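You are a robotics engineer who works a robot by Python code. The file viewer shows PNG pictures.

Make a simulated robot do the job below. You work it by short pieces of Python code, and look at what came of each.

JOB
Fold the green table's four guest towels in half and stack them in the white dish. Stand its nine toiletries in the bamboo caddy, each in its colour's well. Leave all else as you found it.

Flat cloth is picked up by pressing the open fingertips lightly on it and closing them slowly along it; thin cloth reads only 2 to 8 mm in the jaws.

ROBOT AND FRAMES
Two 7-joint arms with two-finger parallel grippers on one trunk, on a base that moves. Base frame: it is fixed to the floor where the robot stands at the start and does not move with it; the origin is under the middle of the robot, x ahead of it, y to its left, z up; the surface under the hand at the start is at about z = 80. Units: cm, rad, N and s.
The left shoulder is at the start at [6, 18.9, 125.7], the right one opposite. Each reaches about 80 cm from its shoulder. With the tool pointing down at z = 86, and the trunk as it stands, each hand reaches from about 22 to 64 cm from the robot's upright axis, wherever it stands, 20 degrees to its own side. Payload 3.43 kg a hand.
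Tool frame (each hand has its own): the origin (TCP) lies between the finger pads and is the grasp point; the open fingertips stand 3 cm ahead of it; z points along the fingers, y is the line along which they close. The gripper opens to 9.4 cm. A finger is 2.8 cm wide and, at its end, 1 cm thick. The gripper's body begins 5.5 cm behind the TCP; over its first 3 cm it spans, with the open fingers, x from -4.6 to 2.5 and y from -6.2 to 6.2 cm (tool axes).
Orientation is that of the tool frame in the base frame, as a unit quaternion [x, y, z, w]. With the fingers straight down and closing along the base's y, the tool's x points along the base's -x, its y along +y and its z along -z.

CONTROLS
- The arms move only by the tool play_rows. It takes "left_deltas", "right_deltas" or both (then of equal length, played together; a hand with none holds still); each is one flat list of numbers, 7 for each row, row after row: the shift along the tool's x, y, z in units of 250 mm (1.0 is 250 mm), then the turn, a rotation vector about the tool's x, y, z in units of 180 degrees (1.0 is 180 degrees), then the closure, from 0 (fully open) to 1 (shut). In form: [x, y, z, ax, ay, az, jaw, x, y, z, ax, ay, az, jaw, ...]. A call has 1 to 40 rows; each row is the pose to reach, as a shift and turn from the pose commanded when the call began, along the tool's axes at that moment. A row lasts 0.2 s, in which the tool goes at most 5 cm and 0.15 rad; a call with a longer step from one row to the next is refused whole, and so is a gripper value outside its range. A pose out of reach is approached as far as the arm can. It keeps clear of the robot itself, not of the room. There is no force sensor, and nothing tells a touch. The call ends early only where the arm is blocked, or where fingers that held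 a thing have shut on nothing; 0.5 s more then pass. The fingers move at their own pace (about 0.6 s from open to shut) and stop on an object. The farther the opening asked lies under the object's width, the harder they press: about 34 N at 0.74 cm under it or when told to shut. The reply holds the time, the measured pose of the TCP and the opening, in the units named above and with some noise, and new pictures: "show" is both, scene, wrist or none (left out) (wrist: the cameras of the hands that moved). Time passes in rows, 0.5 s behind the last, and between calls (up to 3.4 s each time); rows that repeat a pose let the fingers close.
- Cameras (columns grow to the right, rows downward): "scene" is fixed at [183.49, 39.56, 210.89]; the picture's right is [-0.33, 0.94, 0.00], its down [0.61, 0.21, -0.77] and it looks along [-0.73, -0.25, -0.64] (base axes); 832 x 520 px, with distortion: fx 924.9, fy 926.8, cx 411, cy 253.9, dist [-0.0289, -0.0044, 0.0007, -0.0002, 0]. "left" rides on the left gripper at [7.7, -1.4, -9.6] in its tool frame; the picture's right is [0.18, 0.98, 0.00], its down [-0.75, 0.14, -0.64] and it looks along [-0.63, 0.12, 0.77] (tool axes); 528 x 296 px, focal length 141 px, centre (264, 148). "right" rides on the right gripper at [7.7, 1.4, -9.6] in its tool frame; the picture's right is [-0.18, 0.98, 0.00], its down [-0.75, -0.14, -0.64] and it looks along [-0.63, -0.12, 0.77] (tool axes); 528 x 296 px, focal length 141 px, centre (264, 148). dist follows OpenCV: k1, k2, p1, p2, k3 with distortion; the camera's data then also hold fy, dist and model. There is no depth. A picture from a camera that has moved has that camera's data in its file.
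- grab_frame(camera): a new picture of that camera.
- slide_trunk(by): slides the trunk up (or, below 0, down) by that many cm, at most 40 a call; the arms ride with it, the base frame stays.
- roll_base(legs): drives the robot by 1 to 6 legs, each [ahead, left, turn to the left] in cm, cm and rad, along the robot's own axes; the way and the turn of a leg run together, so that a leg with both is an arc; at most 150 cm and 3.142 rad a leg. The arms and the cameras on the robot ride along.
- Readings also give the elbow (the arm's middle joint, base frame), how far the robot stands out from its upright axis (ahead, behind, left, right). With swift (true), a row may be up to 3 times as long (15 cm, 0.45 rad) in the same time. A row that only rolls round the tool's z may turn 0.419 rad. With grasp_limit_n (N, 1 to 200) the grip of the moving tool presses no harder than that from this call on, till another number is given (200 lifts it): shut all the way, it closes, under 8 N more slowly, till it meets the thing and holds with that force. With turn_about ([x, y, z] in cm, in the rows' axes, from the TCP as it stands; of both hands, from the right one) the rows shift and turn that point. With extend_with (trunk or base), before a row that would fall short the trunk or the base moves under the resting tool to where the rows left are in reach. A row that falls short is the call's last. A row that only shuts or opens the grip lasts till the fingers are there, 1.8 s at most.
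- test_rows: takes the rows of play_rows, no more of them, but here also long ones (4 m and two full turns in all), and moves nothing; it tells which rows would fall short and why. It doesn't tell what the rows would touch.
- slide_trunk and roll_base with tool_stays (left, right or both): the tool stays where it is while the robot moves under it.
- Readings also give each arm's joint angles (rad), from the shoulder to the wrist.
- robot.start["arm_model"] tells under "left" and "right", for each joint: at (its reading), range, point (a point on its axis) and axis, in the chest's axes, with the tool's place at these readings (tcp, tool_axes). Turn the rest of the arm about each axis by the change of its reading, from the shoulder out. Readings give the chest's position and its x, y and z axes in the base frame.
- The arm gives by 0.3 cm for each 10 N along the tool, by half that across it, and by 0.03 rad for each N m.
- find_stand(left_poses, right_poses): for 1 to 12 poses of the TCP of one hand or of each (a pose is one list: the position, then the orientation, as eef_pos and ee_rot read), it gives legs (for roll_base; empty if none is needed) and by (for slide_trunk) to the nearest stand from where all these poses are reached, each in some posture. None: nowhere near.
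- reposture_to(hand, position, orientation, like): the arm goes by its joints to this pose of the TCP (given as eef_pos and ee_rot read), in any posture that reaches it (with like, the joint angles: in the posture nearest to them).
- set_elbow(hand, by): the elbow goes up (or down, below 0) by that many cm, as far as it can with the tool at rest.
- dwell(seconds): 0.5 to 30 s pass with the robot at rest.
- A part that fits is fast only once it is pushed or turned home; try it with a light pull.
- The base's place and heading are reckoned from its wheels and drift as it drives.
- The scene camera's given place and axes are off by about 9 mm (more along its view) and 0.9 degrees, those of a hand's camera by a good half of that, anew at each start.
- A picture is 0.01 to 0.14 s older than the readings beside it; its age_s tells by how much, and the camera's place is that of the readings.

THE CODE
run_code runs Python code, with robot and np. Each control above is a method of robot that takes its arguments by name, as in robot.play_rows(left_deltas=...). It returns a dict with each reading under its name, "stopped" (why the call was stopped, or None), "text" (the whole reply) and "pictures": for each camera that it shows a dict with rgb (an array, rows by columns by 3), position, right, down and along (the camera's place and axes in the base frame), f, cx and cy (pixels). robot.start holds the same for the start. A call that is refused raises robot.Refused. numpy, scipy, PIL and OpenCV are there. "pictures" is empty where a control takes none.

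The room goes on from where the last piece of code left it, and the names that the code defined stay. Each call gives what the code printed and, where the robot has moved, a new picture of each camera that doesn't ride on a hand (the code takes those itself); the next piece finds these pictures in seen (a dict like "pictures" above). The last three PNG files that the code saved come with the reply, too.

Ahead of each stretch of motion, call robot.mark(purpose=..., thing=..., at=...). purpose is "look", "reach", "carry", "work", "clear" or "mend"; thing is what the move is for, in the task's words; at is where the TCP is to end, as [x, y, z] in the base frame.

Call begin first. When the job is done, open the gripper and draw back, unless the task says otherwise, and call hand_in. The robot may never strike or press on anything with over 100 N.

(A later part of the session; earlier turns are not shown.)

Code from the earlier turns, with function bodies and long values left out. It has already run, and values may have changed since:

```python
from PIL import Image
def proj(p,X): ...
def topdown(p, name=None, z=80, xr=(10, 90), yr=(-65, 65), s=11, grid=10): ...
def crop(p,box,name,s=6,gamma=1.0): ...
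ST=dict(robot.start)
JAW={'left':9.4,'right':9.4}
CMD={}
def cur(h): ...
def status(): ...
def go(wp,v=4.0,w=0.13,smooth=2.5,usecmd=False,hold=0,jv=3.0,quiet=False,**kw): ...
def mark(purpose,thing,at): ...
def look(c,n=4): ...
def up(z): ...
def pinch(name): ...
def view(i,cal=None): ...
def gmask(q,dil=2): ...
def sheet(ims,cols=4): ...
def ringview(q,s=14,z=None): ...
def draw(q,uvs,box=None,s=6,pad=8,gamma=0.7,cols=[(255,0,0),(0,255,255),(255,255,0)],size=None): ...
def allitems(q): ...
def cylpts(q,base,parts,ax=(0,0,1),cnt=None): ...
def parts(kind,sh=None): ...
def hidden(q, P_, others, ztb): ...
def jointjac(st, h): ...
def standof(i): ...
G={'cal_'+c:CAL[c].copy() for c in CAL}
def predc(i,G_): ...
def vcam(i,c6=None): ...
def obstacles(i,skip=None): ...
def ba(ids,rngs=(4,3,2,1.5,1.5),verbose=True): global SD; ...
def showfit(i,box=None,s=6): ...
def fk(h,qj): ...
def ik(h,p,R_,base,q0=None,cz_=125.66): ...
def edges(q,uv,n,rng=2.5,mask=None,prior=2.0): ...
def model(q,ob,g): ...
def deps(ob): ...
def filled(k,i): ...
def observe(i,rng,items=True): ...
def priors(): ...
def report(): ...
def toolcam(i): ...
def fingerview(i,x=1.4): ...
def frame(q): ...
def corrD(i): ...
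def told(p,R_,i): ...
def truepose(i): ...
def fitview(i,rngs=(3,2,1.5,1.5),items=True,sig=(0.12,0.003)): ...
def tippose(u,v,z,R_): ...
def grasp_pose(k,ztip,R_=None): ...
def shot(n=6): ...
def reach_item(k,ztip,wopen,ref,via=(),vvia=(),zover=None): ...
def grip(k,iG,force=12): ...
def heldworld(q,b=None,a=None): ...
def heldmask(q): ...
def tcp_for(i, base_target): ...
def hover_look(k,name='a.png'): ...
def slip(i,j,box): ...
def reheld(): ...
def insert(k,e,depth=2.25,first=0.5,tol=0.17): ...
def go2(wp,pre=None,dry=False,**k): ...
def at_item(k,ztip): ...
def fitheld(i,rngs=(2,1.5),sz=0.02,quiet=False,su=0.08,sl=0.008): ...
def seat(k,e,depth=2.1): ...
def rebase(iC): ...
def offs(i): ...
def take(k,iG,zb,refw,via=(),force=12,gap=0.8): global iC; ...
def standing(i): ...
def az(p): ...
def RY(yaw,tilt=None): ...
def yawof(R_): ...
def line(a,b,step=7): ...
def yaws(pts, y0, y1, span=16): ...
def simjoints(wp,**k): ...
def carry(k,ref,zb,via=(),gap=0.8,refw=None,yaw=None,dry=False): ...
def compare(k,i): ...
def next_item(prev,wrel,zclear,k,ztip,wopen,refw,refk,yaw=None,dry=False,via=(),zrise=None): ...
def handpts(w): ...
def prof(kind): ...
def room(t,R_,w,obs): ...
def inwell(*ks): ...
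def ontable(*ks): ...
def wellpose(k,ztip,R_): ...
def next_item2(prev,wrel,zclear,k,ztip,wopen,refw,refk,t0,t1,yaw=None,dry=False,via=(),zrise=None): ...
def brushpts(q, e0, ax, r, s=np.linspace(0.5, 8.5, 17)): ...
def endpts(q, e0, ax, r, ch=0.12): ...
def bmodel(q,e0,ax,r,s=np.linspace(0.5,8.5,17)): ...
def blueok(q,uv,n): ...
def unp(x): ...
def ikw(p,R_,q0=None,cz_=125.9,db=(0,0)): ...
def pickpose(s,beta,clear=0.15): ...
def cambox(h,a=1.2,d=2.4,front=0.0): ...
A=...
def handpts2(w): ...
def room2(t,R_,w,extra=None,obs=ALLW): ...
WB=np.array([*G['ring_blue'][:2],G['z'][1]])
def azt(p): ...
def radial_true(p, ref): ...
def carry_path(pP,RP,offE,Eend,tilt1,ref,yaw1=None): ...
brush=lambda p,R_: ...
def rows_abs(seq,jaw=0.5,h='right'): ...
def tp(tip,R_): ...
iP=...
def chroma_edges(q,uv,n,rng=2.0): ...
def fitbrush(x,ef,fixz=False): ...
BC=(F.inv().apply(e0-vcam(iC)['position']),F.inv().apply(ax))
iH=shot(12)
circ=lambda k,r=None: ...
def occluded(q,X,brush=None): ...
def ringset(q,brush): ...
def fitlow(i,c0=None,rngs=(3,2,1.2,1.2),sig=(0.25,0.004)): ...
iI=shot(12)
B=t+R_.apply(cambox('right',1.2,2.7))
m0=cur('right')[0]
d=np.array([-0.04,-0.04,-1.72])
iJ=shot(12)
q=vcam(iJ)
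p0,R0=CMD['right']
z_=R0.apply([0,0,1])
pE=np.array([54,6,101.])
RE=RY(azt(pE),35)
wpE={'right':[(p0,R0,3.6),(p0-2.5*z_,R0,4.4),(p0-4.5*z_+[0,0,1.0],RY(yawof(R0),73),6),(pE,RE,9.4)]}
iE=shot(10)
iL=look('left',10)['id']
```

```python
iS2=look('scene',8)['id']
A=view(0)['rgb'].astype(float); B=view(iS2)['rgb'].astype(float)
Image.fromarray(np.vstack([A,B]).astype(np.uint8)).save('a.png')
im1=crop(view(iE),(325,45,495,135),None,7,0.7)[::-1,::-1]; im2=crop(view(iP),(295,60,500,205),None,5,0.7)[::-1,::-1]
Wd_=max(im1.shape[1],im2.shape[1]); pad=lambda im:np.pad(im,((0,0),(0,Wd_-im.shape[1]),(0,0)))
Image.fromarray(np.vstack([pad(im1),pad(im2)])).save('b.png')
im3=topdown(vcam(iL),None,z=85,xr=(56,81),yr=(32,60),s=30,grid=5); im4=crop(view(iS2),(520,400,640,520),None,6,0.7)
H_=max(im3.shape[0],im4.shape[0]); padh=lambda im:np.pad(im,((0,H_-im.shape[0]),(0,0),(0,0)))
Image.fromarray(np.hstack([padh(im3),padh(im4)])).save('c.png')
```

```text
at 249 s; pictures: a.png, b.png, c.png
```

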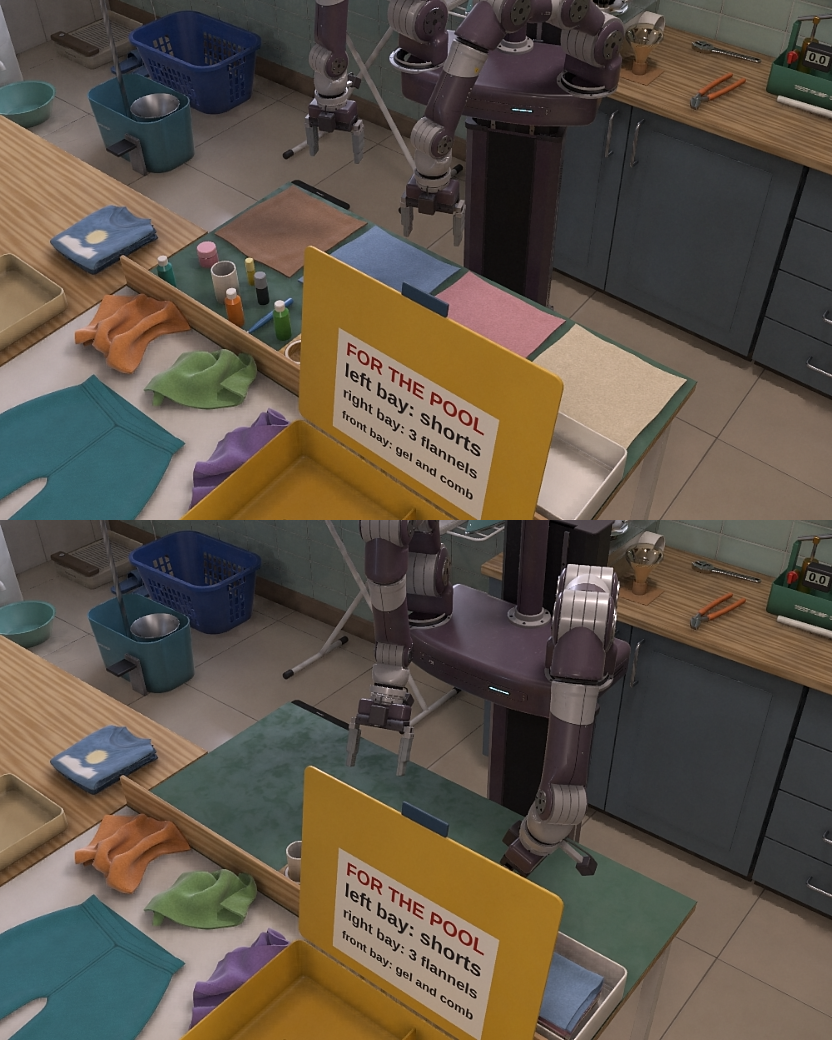

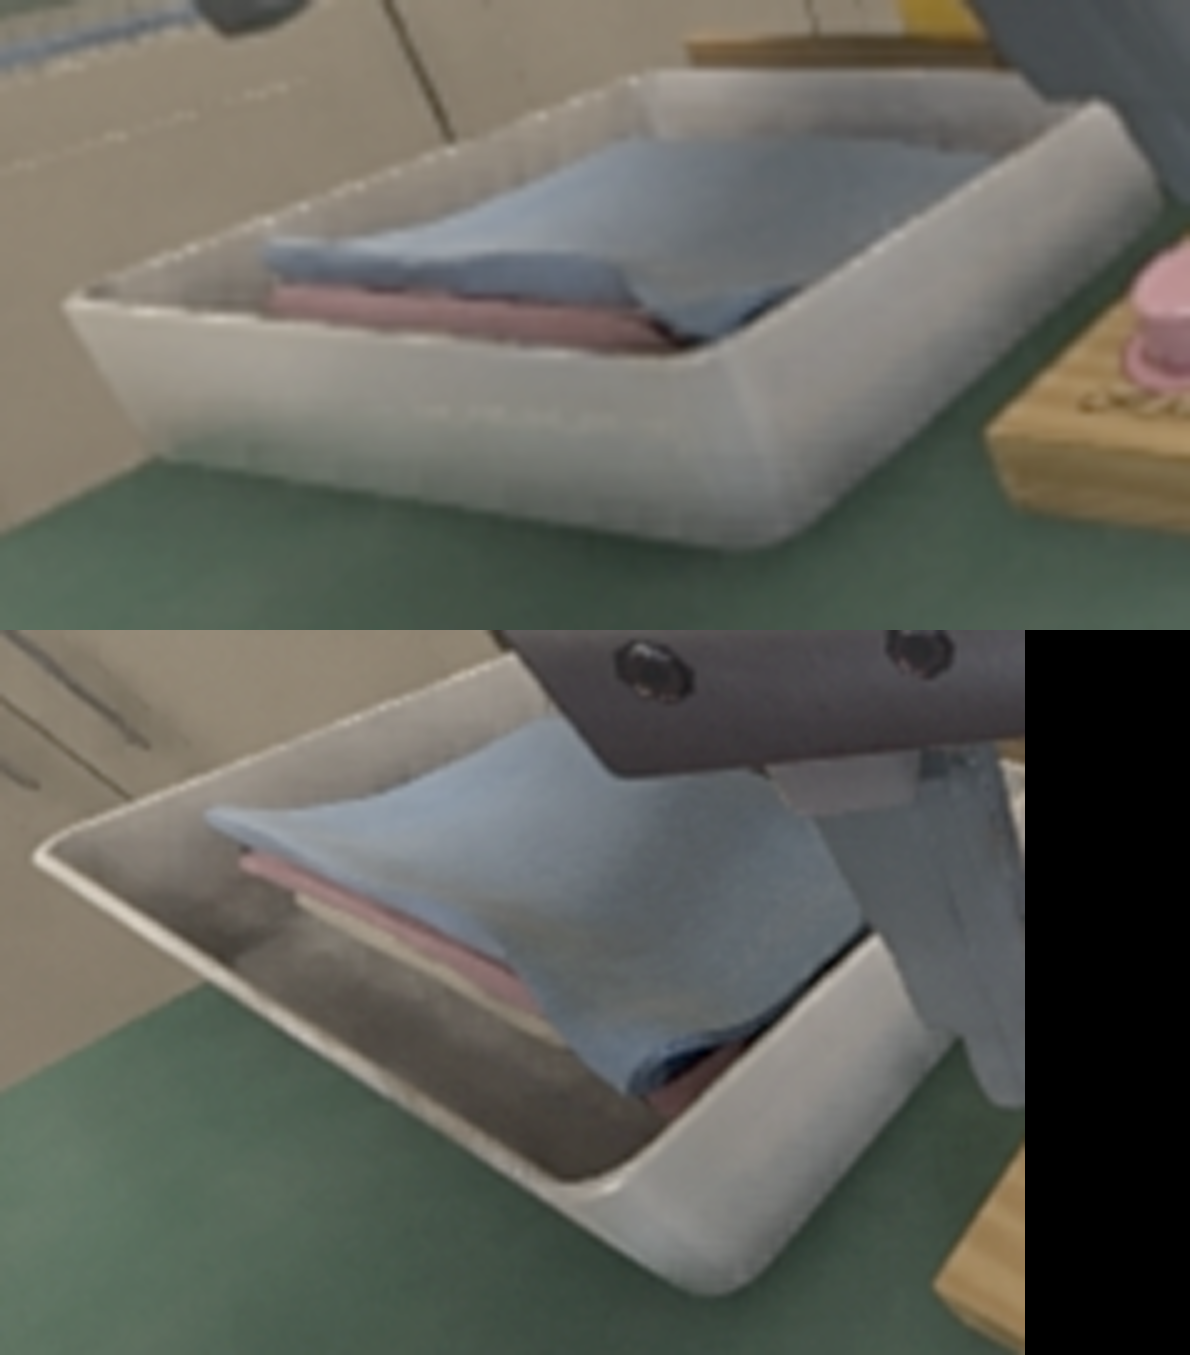

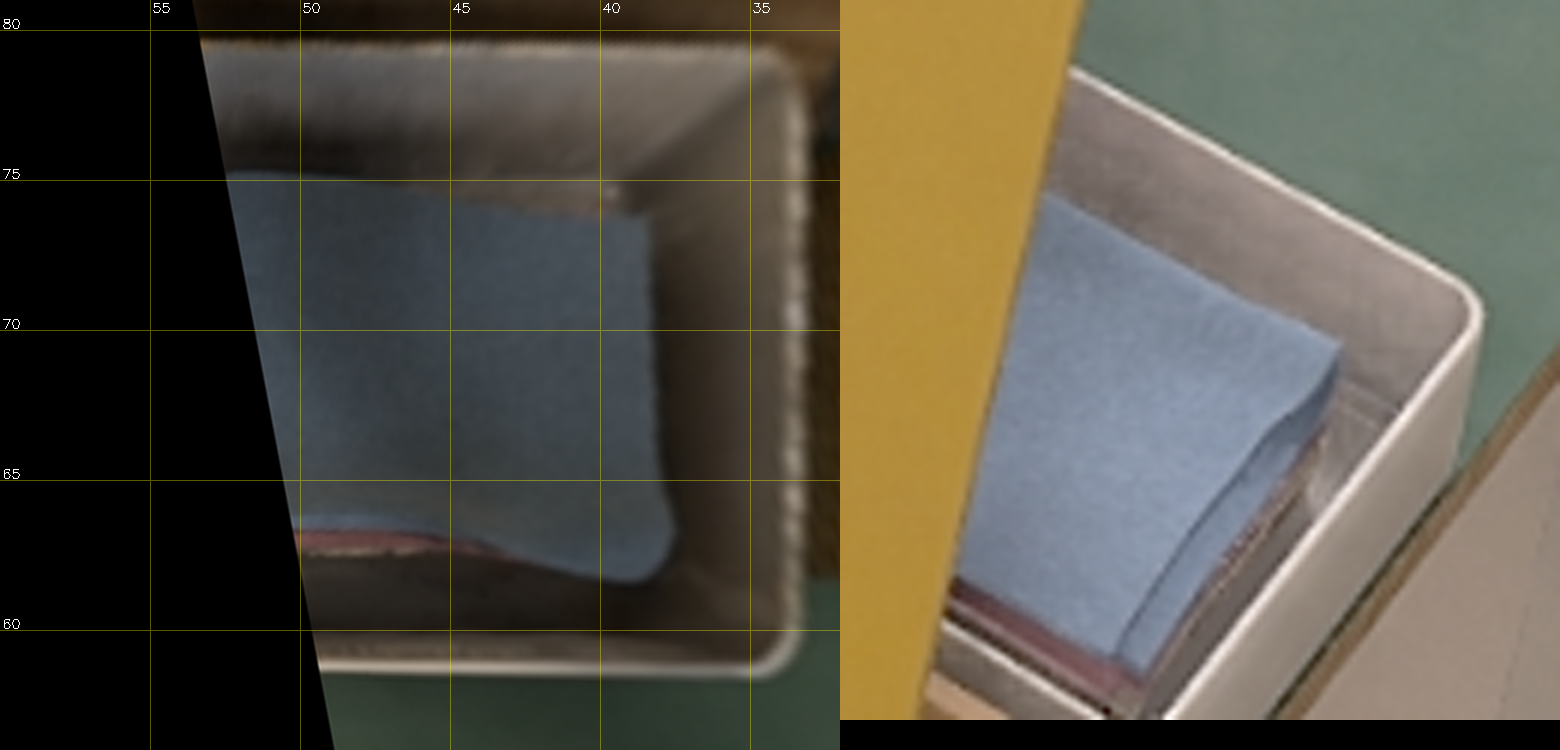

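```python
iF=shot(10)
Image.fromarray(crop(view(iF),(190,35,365,150),None,8,0.7)[::-1,::-1].copy()).save('a.png')
print(np.abs(view(iF)['rgb'][35:150,190:365].astype(float)-view(iE)['rgb'][35:150,190:365]).mean()); status()
```

```text
1.2554865424430641
left [ 63.99  44.7  100.99] x [ 0.007  0.94  -0.342] z [ 0.002 -0.342 -0.94 ] w 9.4 q [0.454, 0.733, 0.375, 1.48, 0.459, 0.766, -2.403]
right [ 53.85   6.1  100.87] x [-0.76  -0.296 -0.579] z [ 0.542  0.203 -0.815] w 9.22 q [-0.382, 0.288, 0.827, 2.197, 0.021, -0.789, -0.003]
base [18.93 13.38] 0.0093 chest z 125.76 t 249.2
at 249 s; pictures: a.png
```

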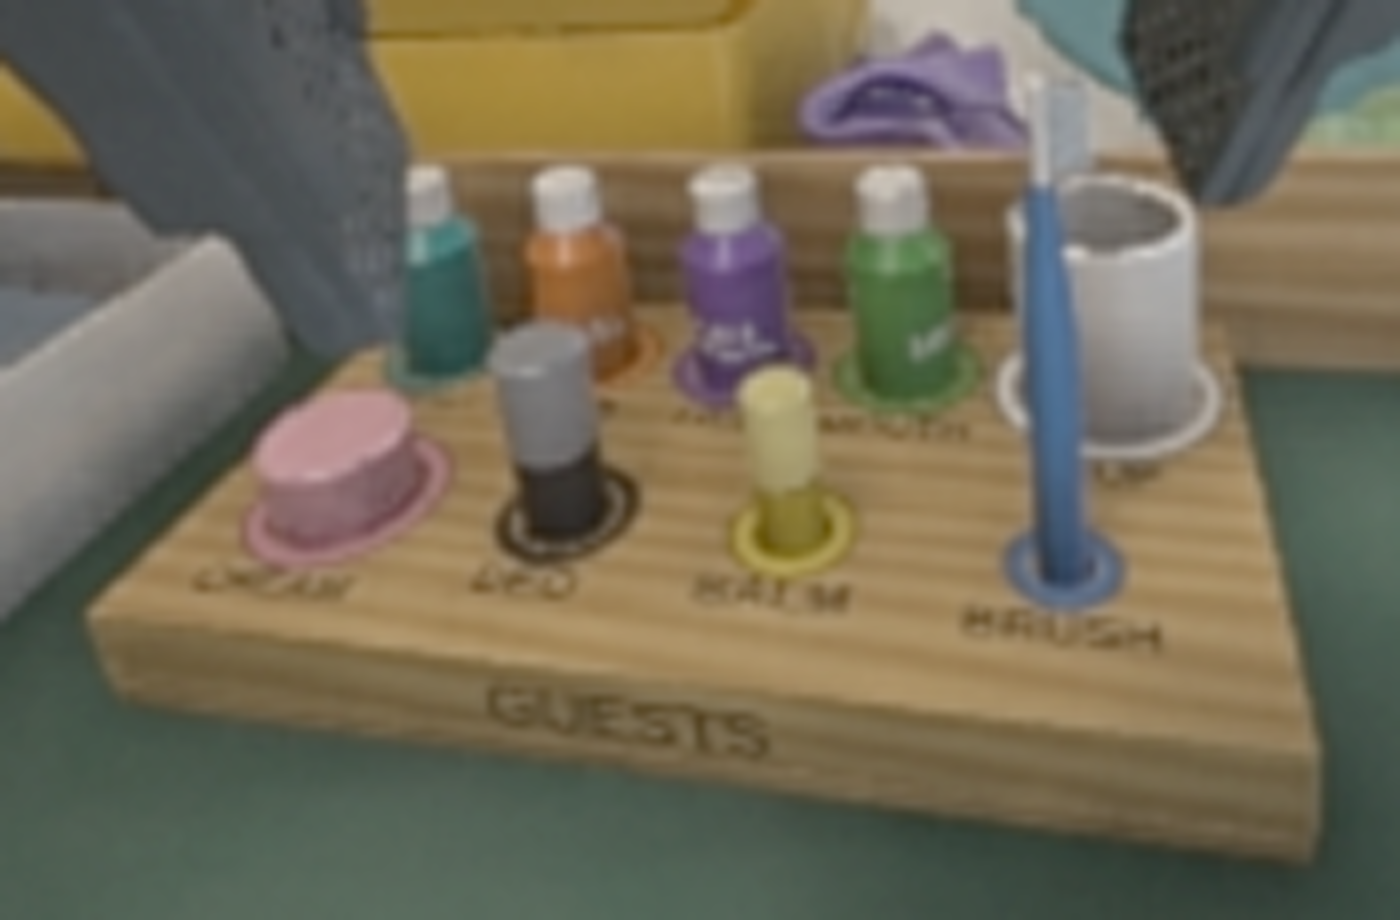

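Request:
hand_in()

```text
Handed in.
```

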